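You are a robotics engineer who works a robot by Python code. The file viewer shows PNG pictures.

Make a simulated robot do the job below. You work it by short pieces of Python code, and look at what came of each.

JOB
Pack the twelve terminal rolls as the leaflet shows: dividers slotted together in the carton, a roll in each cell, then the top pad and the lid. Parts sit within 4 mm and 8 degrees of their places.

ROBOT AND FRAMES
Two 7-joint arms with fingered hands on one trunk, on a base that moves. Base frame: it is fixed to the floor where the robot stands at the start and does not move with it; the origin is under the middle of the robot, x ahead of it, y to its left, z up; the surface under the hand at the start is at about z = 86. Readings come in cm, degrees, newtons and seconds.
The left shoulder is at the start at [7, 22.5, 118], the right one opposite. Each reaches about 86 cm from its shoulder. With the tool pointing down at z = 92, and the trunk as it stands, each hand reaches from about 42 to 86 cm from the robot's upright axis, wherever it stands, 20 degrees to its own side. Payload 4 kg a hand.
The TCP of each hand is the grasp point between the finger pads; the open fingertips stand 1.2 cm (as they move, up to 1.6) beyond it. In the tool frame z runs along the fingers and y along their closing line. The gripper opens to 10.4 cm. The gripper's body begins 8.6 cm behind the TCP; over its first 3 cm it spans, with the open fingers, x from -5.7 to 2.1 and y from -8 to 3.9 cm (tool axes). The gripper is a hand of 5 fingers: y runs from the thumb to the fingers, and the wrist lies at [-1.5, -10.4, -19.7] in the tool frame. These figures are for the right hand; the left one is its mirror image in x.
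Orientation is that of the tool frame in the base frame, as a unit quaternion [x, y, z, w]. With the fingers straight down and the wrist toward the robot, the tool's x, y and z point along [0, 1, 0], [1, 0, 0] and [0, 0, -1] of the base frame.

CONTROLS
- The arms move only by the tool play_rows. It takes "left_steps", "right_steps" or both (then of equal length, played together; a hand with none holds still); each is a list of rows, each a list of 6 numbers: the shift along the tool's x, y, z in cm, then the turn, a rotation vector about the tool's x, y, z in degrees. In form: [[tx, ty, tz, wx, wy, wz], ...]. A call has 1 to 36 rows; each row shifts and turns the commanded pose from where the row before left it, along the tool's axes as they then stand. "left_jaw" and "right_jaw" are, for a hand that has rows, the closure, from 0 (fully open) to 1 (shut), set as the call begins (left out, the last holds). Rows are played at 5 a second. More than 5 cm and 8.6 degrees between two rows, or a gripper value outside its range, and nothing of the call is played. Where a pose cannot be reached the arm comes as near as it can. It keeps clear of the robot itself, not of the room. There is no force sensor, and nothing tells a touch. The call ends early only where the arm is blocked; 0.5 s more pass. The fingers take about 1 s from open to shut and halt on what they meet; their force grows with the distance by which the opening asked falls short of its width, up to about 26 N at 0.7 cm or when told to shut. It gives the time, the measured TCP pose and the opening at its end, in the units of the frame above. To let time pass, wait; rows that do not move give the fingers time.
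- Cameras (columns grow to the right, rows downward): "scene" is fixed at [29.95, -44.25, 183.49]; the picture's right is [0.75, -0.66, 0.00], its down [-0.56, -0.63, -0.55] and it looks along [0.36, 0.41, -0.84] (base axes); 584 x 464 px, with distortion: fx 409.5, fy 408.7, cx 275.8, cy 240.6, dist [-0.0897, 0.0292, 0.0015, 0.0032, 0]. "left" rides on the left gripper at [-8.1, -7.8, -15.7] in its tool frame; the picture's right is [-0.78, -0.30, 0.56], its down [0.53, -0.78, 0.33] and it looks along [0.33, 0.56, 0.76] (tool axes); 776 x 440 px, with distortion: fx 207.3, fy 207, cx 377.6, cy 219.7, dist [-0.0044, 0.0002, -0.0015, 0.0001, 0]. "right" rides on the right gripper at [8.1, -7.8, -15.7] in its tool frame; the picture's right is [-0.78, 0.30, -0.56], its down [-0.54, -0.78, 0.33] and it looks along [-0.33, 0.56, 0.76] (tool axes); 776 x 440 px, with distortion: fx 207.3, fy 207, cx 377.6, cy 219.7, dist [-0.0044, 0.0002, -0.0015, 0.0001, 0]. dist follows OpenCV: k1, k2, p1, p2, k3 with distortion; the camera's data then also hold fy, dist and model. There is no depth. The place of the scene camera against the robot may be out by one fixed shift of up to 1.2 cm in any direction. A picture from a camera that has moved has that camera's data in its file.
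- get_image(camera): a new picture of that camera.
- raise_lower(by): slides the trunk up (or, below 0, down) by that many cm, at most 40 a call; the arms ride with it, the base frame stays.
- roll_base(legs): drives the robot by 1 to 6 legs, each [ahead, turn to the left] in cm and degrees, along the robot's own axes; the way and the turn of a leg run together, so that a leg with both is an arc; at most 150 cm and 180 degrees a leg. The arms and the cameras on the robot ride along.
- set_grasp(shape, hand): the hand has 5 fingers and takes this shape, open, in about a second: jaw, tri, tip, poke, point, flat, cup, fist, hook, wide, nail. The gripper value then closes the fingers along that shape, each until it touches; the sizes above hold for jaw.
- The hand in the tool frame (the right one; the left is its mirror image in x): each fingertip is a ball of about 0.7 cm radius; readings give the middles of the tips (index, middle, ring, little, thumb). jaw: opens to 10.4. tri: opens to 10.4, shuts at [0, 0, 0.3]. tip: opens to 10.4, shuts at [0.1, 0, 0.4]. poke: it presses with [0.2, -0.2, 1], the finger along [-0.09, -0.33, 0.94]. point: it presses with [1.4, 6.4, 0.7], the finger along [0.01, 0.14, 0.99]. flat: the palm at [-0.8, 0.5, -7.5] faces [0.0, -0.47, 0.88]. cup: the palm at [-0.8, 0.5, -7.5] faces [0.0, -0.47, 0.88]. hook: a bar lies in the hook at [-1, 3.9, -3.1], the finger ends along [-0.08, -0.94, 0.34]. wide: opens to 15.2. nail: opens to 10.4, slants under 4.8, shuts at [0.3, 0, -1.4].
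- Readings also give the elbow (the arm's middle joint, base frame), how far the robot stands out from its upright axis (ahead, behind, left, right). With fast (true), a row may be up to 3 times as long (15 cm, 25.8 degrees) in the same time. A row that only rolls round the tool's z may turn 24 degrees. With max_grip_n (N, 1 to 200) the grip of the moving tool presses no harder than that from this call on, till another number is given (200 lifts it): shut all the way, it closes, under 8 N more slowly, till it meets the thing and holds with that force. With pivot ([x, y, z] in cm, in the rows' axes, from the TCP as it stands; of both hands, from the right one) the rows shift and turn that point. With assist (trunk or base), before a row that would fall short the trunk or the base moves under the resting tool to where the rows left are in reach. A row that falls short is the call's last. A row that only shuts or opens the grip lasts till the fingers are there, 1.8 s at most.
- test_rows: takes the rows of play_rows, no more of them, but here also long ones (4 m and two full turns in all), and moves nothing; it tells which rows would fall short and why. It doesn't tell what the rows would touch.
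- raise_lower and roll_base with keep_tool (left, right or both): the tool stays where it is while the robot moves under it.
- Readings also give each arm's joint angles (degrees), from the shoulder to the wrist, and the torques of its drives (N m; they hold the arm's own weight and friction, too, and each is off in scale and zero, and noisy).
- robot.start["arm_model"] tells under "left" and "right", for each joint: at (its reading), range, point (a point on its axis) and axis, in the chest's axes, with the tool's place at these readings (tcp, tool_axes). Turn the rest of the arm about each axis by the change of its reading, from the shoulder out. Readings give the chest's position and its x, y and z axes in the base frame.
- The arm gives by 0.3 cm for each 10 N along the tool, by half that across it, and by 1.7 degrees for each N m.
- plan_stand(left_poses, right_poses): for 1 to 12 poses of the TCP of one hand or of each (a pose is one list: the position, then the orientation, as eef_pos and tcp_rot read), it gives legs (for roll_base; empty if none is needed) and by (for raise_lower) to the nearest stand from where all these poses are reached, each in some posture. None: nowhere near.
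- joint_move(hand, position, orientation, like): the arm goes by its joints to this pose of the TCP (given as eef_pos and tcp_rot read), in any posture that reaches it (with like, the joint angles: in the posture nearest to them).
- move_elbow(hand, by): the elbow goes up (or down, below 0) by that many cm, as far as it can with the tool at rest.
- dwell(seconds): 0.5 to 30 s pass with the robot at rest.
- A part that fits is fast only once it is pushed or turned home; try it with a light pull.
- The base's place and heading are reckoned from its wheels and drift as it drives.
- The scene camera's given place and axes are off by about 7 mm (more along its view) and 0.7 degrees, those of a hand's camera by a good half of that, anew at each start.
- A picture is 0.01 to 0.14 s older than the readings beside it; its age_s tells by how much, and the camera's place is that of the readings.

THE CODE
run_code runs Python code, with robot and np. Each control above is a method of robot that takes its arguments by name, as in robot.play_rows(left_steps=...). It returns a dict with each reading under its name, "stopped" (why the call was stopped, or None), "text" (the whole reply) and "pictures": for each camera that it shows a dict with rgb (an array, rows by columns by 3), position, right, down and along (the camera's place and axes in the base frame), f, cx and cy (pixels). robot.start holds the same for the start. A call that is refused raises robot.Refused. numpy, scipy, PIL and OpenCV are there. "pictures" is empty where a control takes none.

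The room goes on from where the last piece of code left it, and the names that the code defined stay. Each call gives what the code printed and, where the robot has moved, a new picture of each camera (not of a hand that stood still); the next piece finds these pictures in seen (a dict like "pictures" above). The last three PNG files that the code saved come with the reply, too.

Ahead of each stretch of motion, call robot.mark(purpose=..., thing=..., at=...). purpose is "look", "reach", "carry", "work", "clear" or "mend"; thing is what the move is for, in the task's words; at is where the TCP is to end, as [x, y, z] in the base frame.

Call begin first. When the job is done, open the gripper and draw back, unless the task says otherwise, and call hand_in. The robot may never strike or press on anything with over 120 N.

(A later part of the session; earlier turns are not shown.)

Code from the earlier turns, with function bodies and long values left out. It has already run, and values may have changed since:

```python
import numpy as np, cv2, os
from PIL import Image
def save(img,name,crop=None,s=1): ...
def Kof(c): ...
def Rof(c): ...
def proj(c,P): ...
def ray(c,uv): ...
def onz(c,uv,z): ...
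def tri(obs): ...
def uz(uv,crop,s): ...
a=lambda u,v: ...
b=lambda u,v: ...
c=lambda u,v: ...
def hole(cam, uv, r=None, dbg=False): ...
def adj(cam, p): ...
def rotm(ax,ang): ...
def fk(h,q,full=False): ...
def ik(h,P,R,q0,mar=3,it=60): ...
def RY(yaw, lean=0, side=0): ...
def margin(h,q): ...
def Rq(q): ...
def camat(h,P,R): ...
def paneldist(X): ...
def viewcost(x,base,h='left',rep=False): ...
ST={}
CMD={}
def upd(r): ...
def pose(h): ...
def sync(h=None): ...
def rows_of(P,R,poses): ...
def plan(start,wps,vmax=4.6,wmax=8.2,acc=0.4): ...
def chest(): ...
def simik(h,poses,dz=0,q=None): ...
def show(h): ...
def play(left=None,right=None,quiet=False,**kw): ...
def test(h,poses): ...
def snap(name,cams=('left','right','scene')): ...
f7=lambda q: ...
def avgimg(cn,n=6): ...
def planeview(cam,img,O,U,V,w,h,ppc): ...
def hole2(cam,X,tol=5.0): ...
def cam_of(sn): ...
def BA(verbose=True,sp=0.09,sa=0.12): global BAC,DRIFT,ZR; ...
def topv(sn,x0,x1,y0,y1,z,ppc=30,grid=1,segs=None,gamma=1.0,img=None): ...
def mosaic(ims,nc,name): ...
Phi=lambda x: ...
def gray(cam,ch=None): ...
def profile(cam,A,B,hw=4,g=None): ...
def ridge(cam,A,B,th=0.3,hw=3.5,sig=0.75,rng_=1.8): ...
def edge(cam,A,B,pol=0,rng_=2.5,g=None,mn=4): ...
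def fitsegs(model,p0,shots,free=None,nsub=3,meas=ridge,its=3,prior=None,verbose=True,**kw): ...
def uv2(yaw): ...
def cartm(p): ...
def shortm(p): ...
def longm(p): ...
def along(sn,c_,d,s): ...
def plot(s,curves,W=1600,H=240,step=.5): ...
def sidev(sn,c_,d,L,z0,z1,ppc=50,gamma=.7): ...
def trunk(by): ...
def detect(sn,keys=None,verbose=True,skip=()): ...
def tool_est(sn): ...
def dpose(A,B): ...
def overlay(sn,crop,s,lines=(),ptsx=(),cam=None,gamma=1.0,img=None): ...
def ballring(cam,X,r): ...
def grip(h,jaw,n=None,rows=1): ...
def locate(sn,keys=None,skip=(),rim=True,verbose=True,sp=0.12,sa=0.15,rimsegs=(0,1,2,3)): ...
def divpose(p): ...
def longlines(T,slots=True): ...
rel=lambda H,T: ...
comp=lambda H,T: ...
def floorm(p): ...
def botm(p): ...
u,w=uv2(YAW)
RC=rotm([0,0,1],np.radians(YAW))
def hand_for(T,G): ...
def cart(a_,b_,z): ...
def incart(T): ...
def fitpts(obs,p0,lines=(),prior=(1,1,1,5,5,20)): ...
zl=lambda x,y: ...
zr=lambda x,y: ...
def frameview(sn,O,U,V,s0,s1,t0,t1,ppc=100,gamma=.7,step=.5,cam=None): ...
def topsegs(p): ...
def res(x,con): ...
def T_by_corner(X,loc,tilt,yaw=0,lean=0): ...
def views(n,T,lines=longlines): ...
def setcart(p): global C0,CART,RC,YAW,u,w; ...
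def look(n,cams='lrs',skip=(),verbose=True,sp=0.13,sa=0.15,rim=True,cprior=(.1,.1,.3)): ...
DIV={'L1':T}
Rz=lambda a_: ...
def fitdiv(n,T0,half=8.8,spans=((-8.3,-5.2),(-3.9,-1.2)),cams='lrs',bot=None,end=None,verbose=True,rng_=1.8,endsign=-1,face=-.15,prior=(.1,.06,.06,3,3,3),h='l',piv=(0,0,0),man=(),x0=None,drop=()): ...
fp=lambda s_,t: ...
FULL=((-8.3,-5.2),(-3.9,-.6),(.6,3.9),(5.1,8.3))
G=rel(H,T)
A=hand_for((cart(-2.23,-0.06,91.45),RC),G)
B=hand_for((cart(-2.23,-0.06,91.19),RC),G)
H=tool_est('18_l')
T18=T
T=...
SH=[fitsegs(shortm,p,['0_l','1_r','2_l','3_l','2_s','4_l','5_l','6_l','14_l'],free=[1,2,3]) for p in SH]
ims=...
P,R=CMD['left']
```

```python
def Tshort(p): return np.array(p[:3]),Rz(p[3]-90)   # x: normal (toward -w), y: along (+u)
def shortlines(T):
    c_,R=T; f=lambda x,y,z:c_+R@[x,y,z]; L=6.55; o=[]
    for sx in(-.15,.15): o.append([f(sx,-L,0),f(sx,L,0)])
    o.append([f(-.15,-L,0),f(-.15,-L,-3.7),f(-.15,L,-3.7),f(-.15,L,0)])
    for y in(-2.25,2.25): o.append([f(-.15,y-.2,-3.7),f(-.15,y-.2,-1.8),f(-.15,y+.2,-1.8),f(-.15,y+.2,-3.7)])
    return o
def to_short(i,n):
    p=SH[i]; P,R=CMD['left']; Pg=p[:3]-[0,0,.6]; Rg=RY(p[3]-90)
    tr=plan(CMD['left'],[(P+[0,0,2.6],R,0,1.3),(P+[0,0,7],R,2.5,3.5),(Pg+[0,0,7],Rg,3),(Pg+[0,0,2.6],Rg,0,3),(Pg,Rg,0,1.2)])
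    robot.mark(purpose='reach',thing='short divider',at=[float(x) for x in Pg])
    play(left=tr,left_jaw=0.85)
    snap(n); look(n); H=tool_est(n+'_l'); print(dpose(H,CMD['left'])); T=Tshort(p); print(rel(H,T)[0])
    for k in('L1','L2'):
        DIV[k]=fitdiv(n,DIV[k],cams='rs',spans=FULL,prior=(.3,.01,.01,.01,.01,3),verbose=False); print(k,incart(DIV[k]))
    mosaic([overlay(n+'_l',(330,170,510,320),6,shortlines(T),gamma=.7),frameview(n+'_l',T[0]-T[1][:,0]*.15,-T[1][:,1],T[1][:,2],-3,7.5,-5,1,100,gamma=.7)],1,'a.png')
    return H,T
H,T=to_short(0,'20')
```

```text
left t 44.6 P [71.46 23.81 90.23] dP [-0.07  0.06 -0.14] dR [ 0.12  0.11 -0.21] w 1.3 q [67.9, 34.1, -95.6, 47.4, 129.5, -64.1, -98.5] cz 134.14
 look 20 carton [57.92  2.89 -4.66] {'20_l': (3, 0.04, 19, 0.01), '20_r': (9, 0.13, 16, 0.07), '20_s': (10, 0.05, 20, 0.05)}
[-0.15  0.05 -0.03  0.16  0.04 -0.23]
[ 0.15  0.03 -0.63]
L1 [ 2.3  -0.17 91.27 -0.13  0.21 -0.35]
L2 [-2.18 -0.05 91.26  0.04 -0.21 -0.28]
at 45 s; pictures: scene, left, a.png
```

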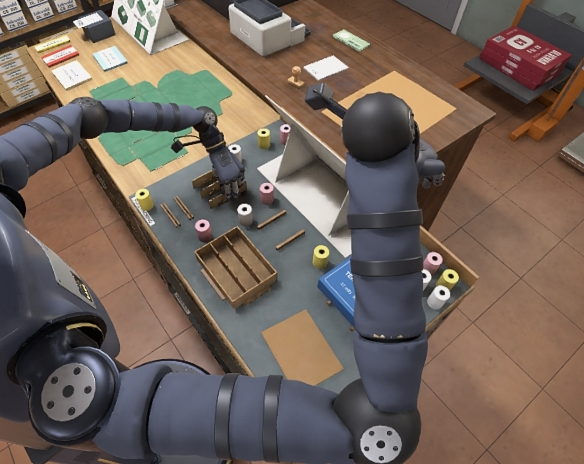

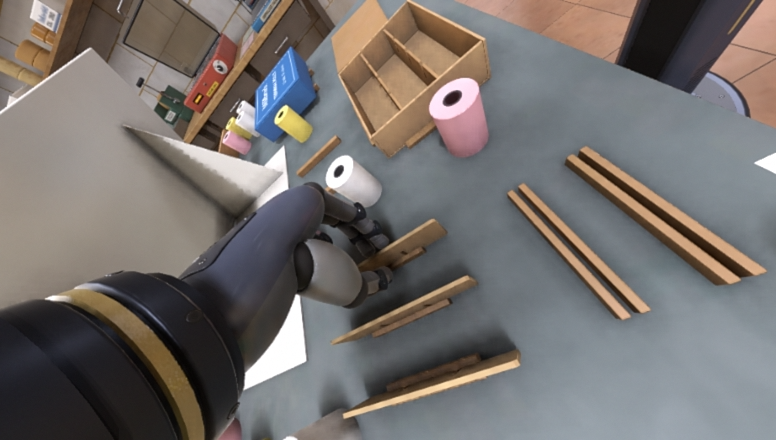

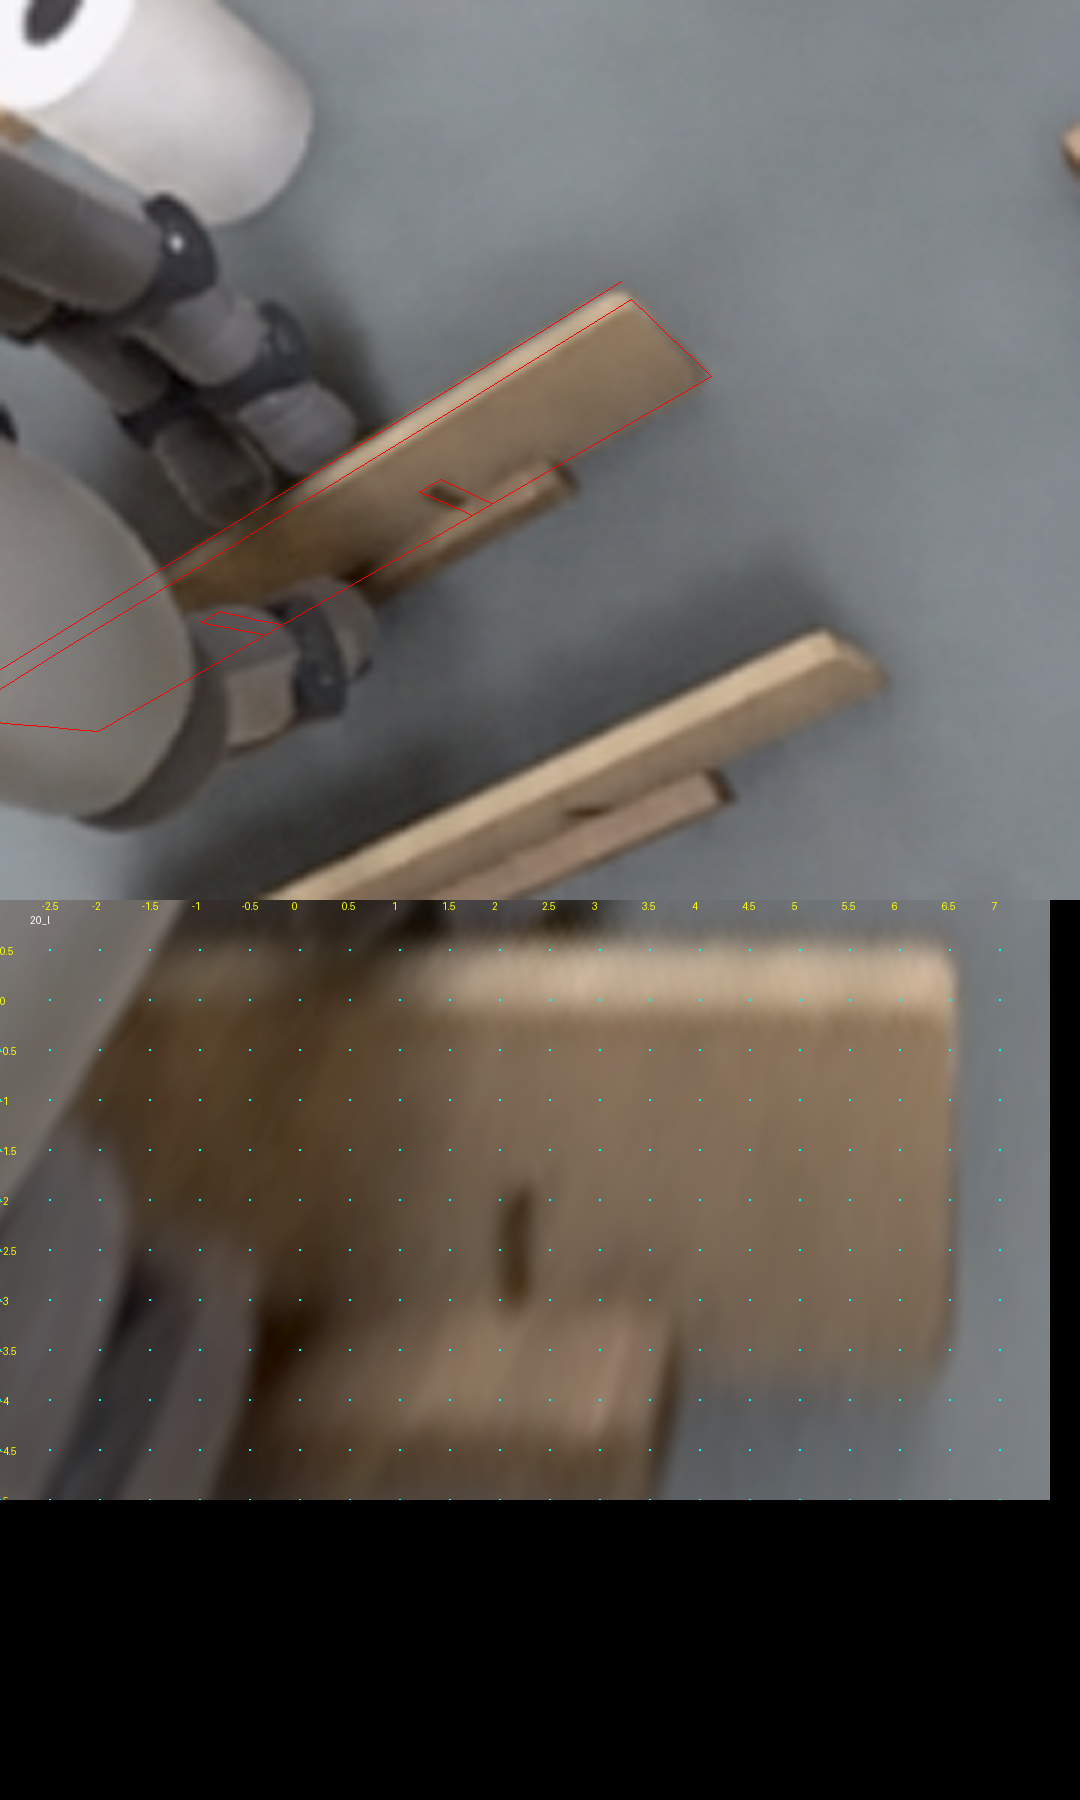

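```python
def take_short(n,T,b_,n2):
    grip('left',1.0,12)
    snap(n,('left',)); look(n,cams='l',cprior=(.005,.005,.01)); H=tool_est(n+'_l'); G=rel(H,T); print(G[0])
    CMD['left']=H; P,R=H
    A=hand_for((cart(0.03,b_,95.75),RC@Rz(-90)),G)
    robot.mark(purpose='carry',thing='short divider',at=[float(x) for x in hand_for((cart(0,b_,91.25),RC@Rz(-90)),G)[0]])
    tr=plan(CMD['left'],[(P+[0,0,1.5],R,0,1.0),(P+[0,0,9.3],R,2.5,3.5),(A[0]+[0,0,4.3],A[1],3),(*A,0,1.4)])
    print(len(tr),simik('left',tr))
    play(left=tr); print(ST['left_fingertips'])
    snap(n2); look(n2); H=tool_est(n2+'_l'); T=comp(H,G); print(inS(T),dpose(H,CMD['left']))
    return H,G,T
def inS(T): return incart((T[0],T[1]@Rz(90)))
def sviews(n,T,name='a.png'):
    mosaic([overlay(n+'_l',(330,150,510,330),4.5,shortlines(T),gamma=.7),overlay(n+'_r',(20,190,180,350),5,shortlines(T),gamma=.7),overlay(n+'_l',(330,150,510,330),4.5,gamma=.7),overlay(n+'_r',(20,190,180,350),5,gamma=.7)],2,name)
def sfaces(n,T,name='b.png'):
    mosaic([frameview(n+'_l',T[0]-T[1][:,0]*.15,T[1][:,1],T[1][:,2],-7.5,7.5,-5,1,90),frameview(n+'_r',T[0]+T[1][:,0]*.15,T[1][:,1],T[1][:,2],-7.5,7.5,-5,1,90),frameview(n+'_s',T[0]+T[1][:,0]*.15,T[1][:,1],T[1][:,2],-7.5,7.5,-5,1,90)],1,name)
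T1=Tshort(SH[1]); Image.fromarray(frameview('20_l',T1[0],T1[1][:,1],-T1[1][:,0],-7.5,7.5,-1,1,110)).save('c.png')
H,G,T=take_short('21',T,-0.08,'22')
sviews('22',T); sfaces('22',T)
```

```text
left t 45.5 P [71.51 23.9  90.26] dP [-0.02  0.15 -0.11] dR [ 0.23 -0.01 -0.09] w 0.06 q [68.0, 34.1, -95.6, 47.5, 129.4, -64.0, -98.5] cz 134.14
  tips [-0.98, 0.65, 0.39] [0.88, 0.74, 0.38] [-0.06, -0.77, 0.28]
 look 21 carton [57.92  2.89 -4.66] {'21_l': (3, 0.05, 19, 0.05)}
[ 0.17  0.03 -0.55]
12 (array([  79.6 ,   32.58, -110.67,   97.06,  104.38,  -34.56,  -44.29]), np.float64(0.02), np.float64(35.0))
left t 48.4 P [57.85  2.76 95.05] dP [ 0.08 -0.09 -0.15] dR [0.05 0.12 0.05] w 0.06 q [79.4, 31.9, -111.1, 95.9, 105.3, -34.2, -45.3] cz 134.2
[[-0.97, 0.48, 0.49], [0.82, 0.57, 0.3], [2.43, -0.55, -6.49], [3.73, -0.57, -7.13], [0.02, -0.73, 0.2]]
 look 22 carton [57.91  2.9  -4.59] {'22_l': (2, 0.02, 17, 0.05), '22_r': (9, 0.09, 12, 0.1), '22_s': (10, 0.05, 15, 0.05)}
[ 0.24 -0.21 95.67  0.    0.    0.02] [ 0.18 -0.14 -0.08  0.    0.    0.09]
at 48 s; pictures: scene, left, c.png, a.png, b.png
```

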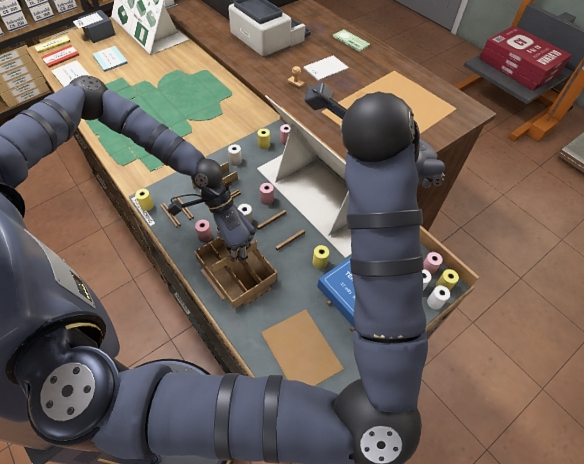

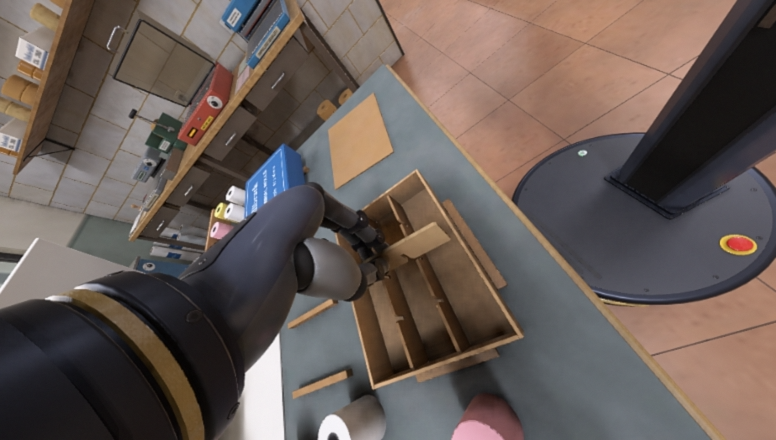

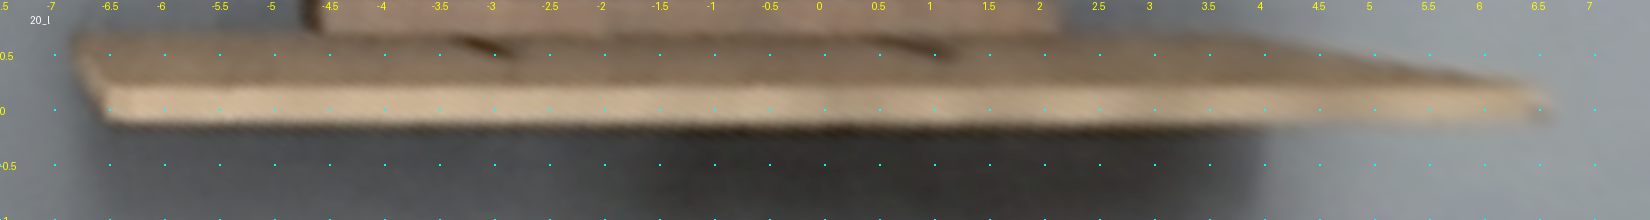

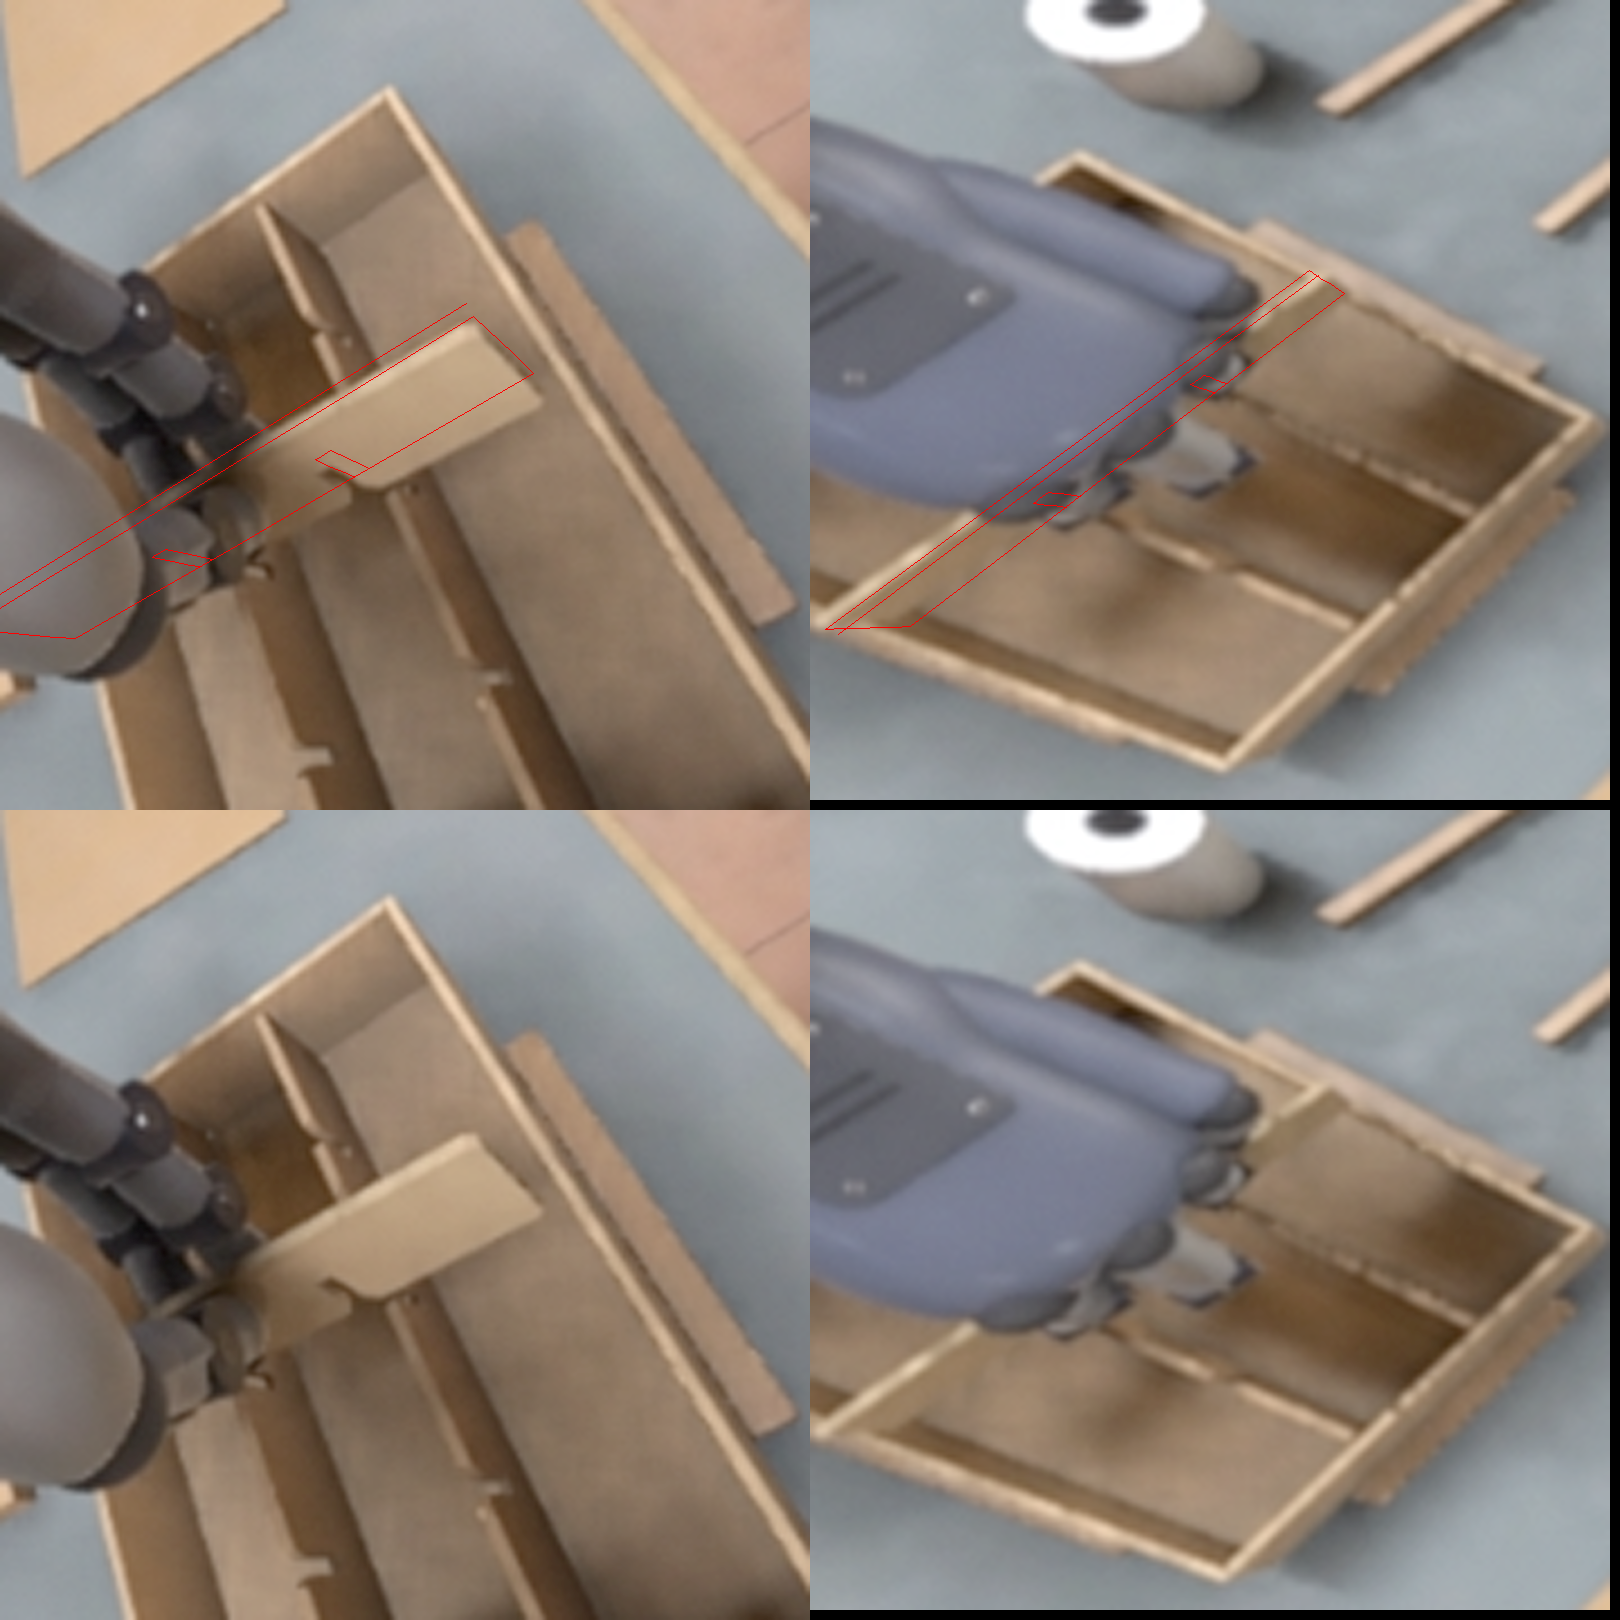

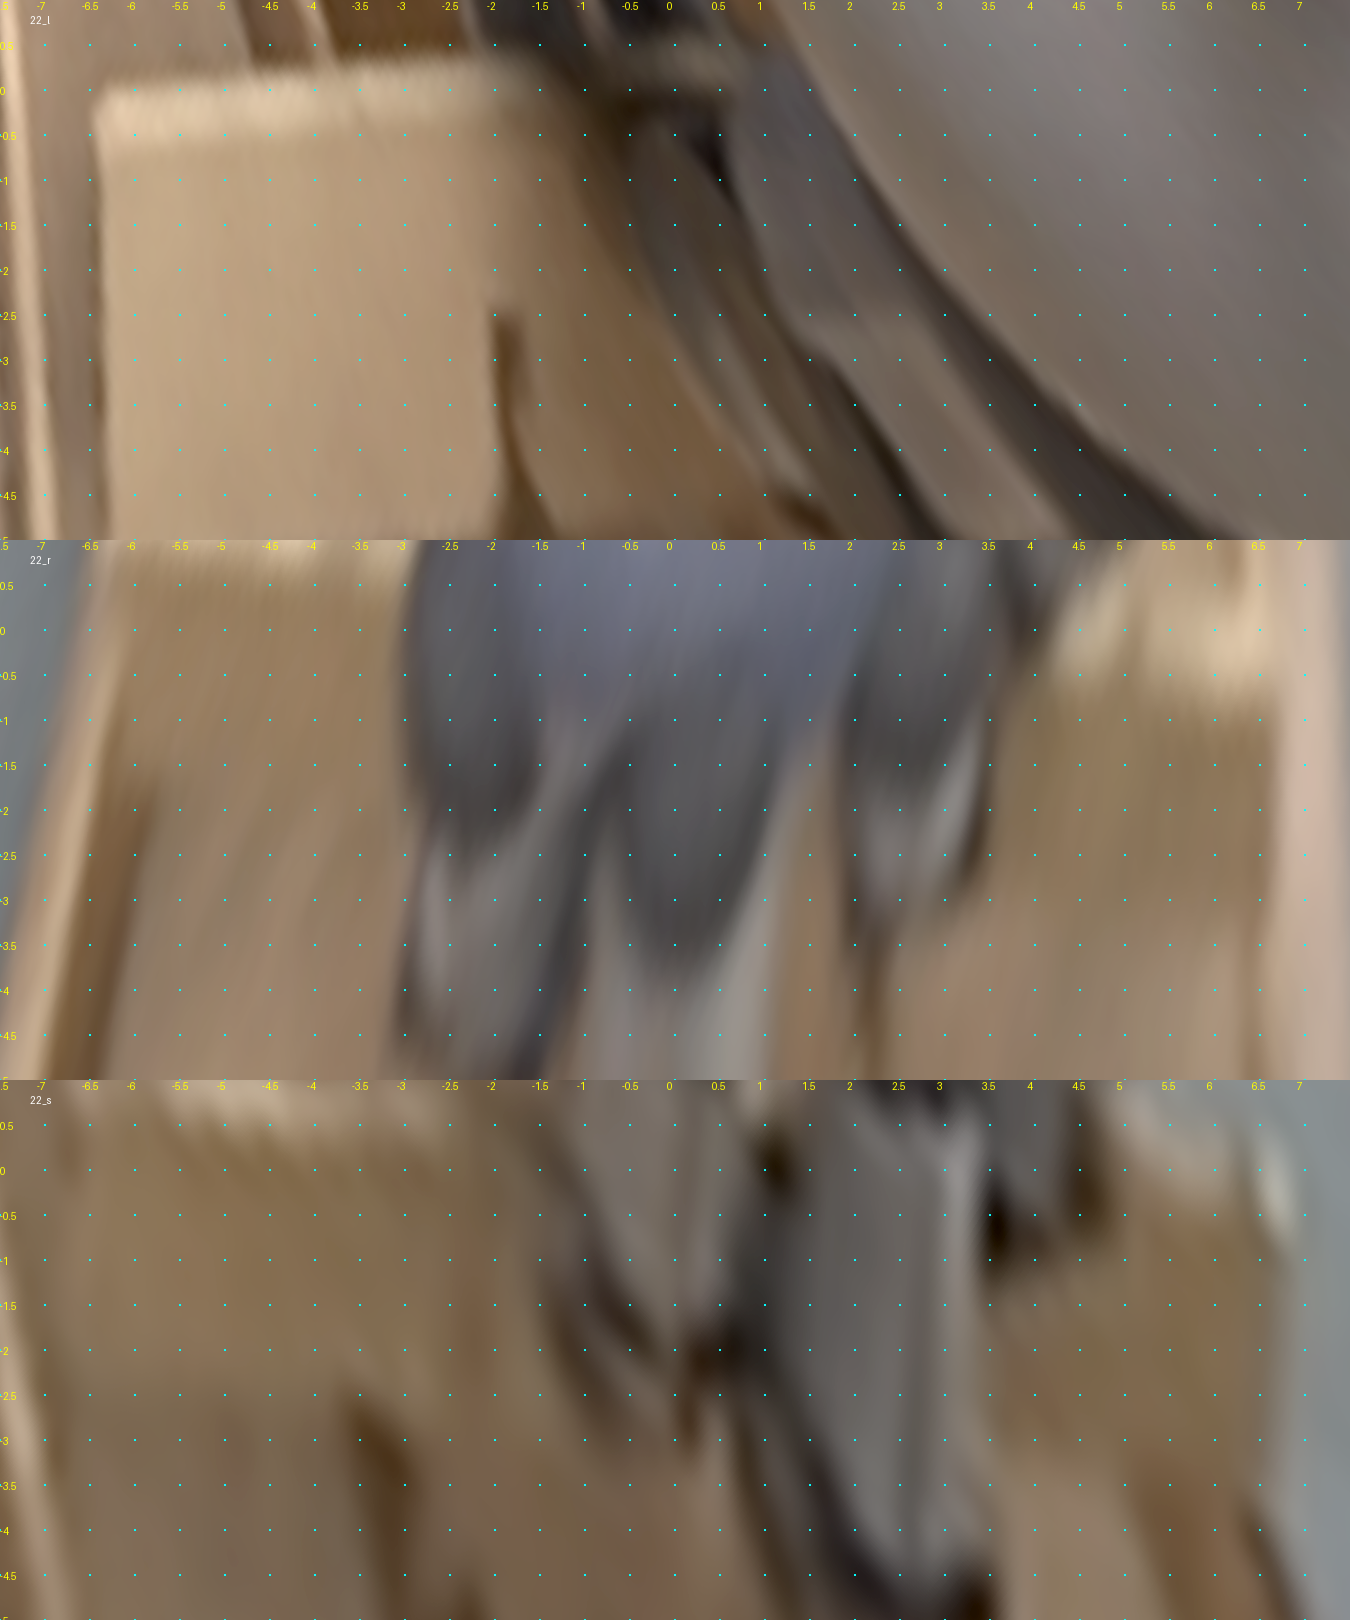

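```python
zl=lambda x,y:uz((x,y-810),(330,150),4.5)
man=[('22_l',[-.15,-6.56,0],zl(477,1143)),('22_l',[-.15,-6.56,-3.7],zl(543,1213)),('22_l',[-.15,-2.25,-1.85],zl(326,1282))]
SS=((-6.2,-3.3),(4.6,6.3))
def fitshort(n,T0,**kw):
    a_=dict(half=6.56,spans=SS,piv=(0,0,-.95),bot=[(-6.1,-4.6),(-4.6,-3.0),(-1.5,-.3)],end=[(-.5,-1.8),(-1.8,-3.1)],drop=[('l',1)],prior=(.15,.06,.06,3,8,5)); a_.update(kw)
    T=fitdiv(n,T0,**a_); print(inS(T)); return T
T=fitshort('22',comp(H,G),man=man,x0=[-.1,0,0,0,8,-3])
sviews('22',T); sfaces('22',T)
```

```text
dx [-0.17  0.07  0.1  -0.06  5.53 -2.56] sd [0.02 0.01 0.04 0.39 0.33 0.2 ]
  l0:0.01 l0:-0.10 r0:0.02 r0:-0.04 r1:0.17 r1:-0.38 s0:0.11 s0:0.06 s1:1.63 s1:0.08 bot:0.00 bot:0.10 bot:-0.09 end:0.07 end:0.00 m:0.10 m:-0.10 m:0.63 m:-0.13 m:-0.32 m:-0.16
[ 0.31 -0.14 95.77  5.53  0.06 -2.54]
at 48 s; pictures: a.png, b.png
```

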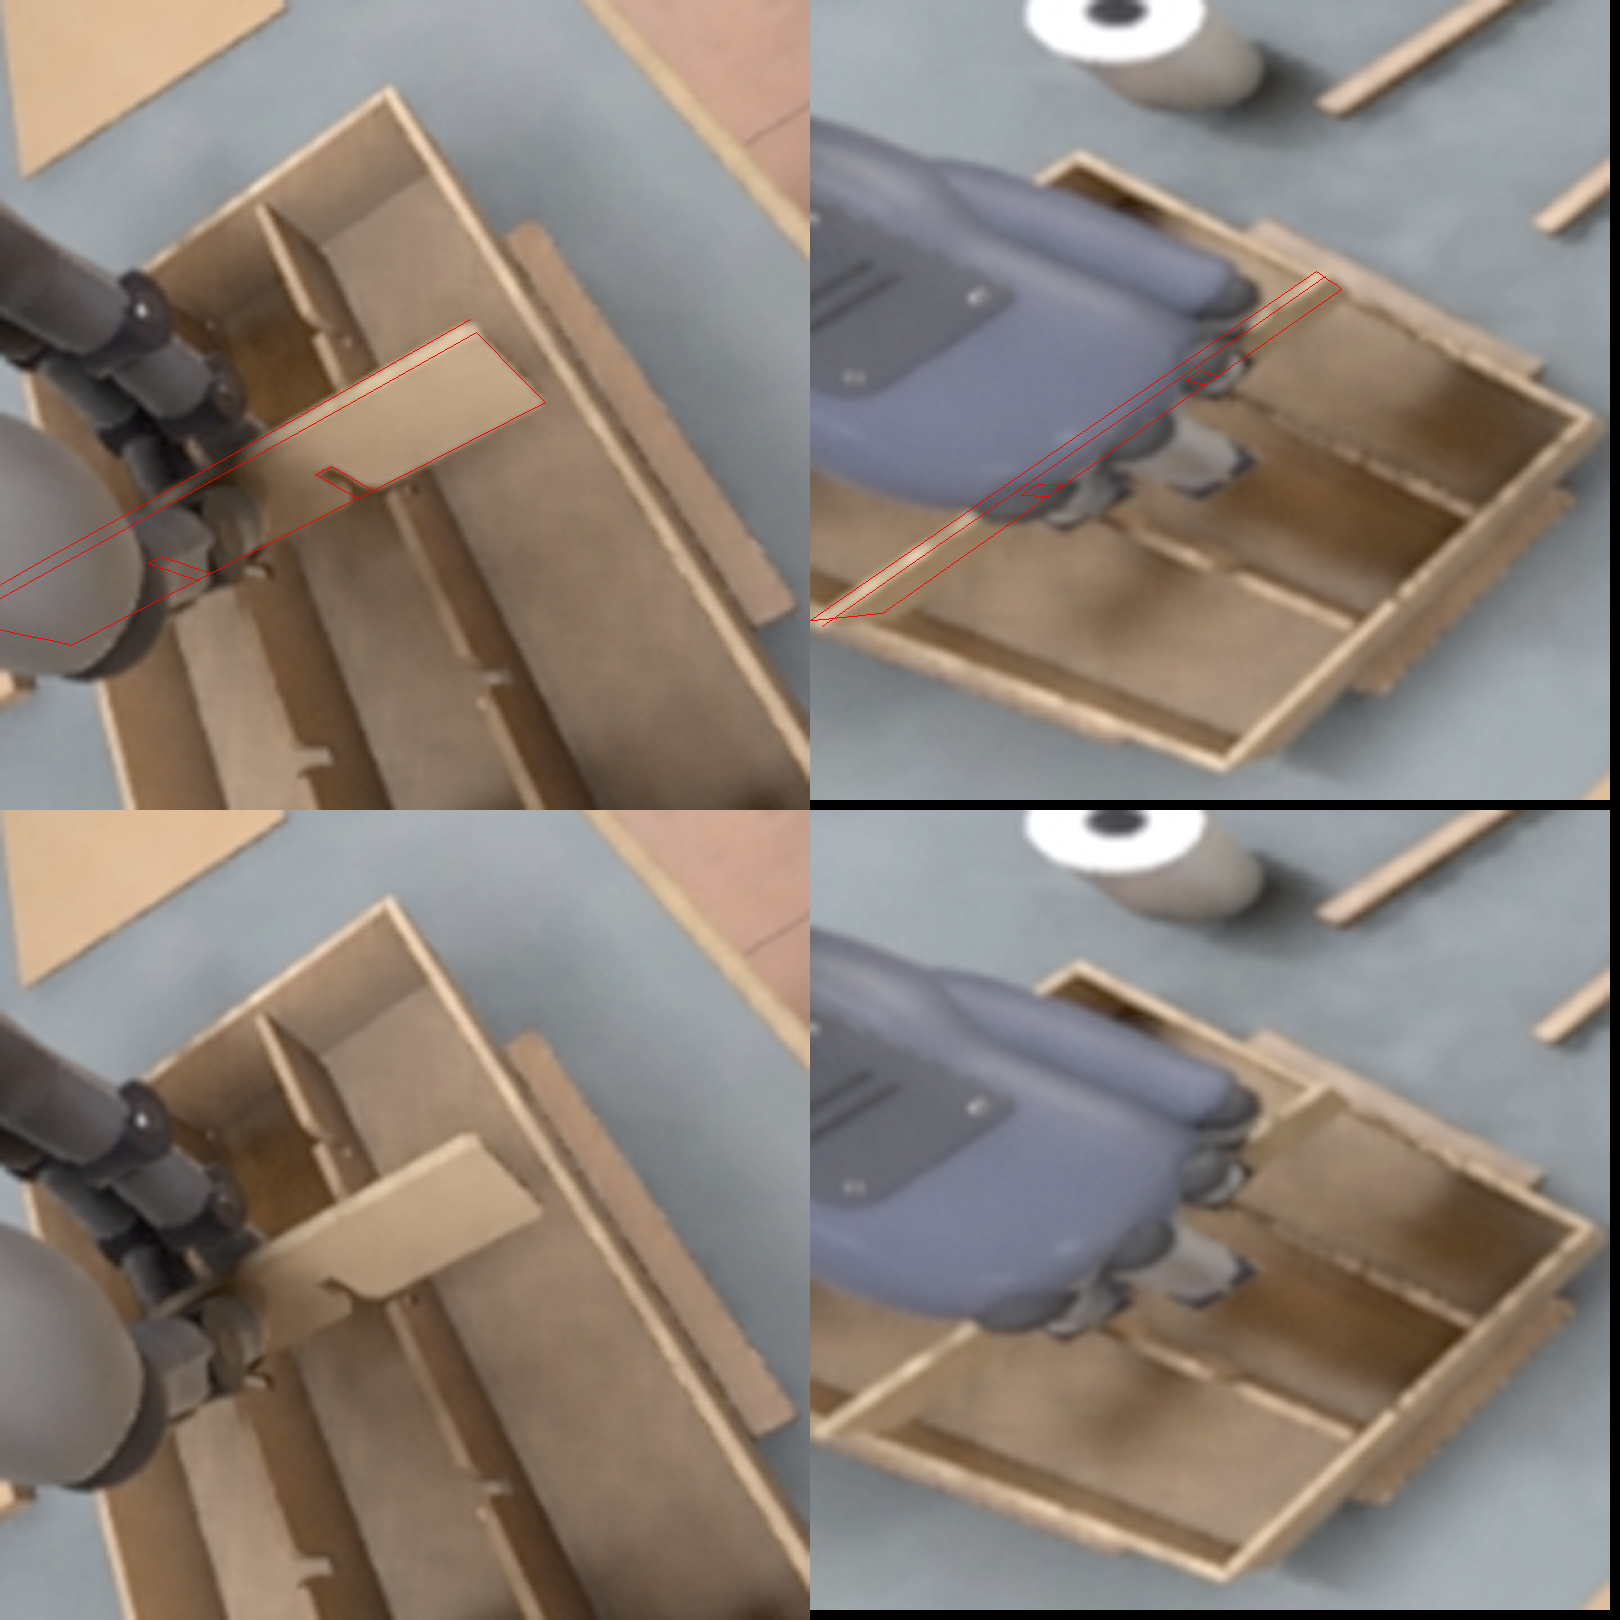

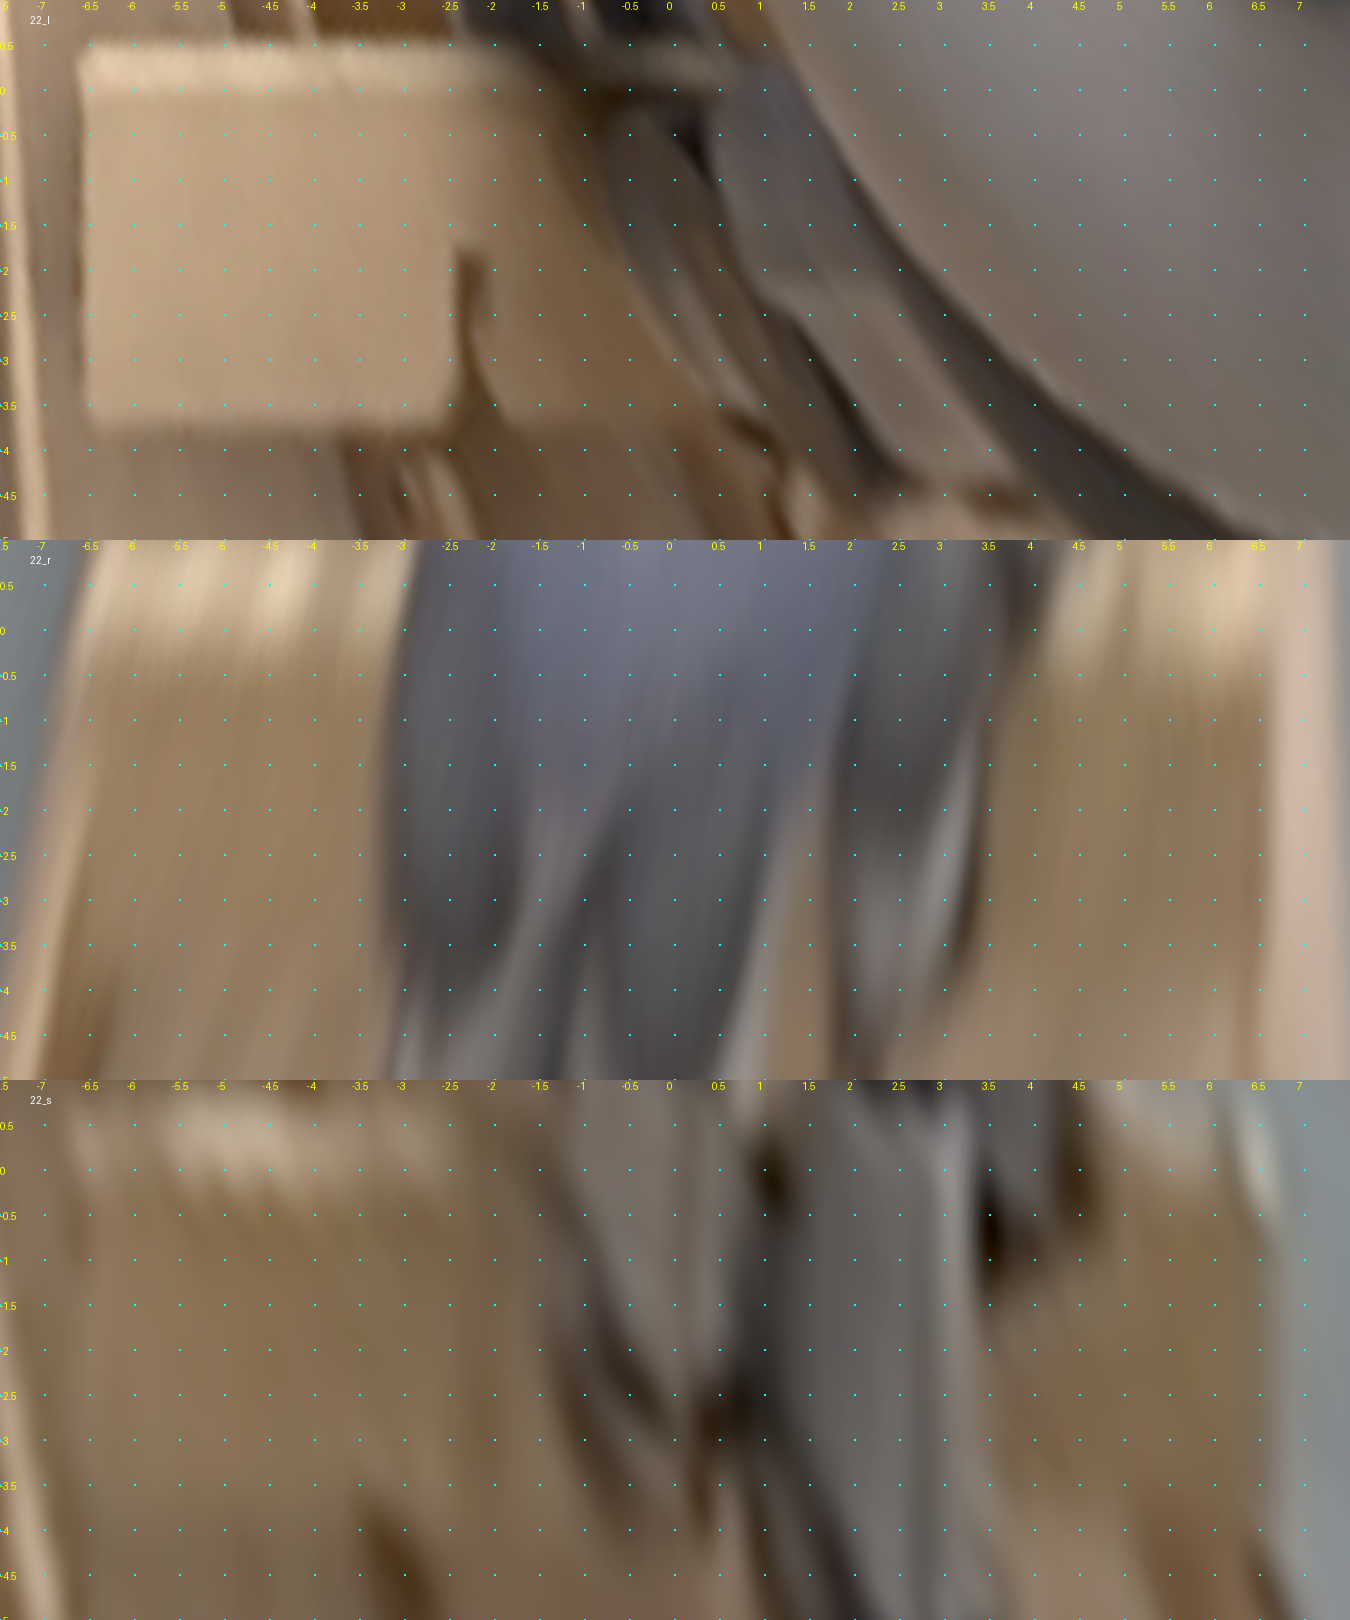

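```python
ims=[frameview('22_l',cart(a_,0,91.26),-w,u,-9.6,9.6,-.9,.9,88) for a_ in(2.3,-2.18)]+[frameview('20_r',cart(a_,0,91.26),-w,u,-9.6,9.6,-.9,.9,88) for a_ in(2.3,-2.18)]+[frameview('19_l',cart(a_,0,91.26),-w,u,-9.6,9.6,-.9,.9,88) for a_ in(2.3,-2.18)]
mosaic(ims,1,'c.png')
G=rel(H,T); CMD['left']=H
def Sat(a_,b_,z,yaw=0,tilt=0): return cart(a_,b_,z),RC@Rz(yaw-90)@rotm([1,0,0],np.radians(tilt))
A=hand_for(Sat(0.02,-0.1,95.35,-.5),G)
play(left=plan(CMD['left'],[(*A,0,0.9)])); print(ST['left_fingertips'])
snap('23'); look('23'); H=tool_est('23_l'); T=comp(H,G); print(inS(T),dpose(H,CMD['left']))
T=fitshort('23',T); sviews('23',T)
```

```text
left t 49.6 P [57.63  2.82 94.66] dP [-0.04  0.12 -0.05] dR [-0.27  0.18 -0.03] w 0.05 q [74.8, 35.6, -107.5, 96.5, 108.7, -31.3, -51.0] cz 134.2
[[-0.97, 0.48, 0.49], [0.82, 0.57, 0.3], [2.53, -0.38, -6.65], [3.73, -0.57, -7.13], [0.02, -0.73, 0.2]]
 look 23 carton [57.91  2.88 -4.63] {'23_l': (0, 0, 17, 0.05), '23_r': (9, 0.07, 14, 0.1), '23_s': (10, 0.05, 17, 0.05)}
[-0.05 -0.05 95.47 -0.18 -0.07 -0.53] [-0.06  0.04  0.12 -0.18 -0.06 -0.08]
 dx [ 0.02 -0.01 -0.01 -0.07  0.2   0.55] sd [0.02 0.02 0.04 0.43 0.36 0.21]
  l0:0.04 l0:-0.02 r0:-0.04 r0:-0.04 r1:0.02 s0:0.06 s0:0.10 s1:-0.51 s1:0.14 bot:-0.06 bot:0.03 bot:0.03 end:0.02 end:-0.01
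[-0.05 -0.08 95.46  0.02 -0.01  0.01]
at 50 s; pictures: scene, left, c.png, a.png
```

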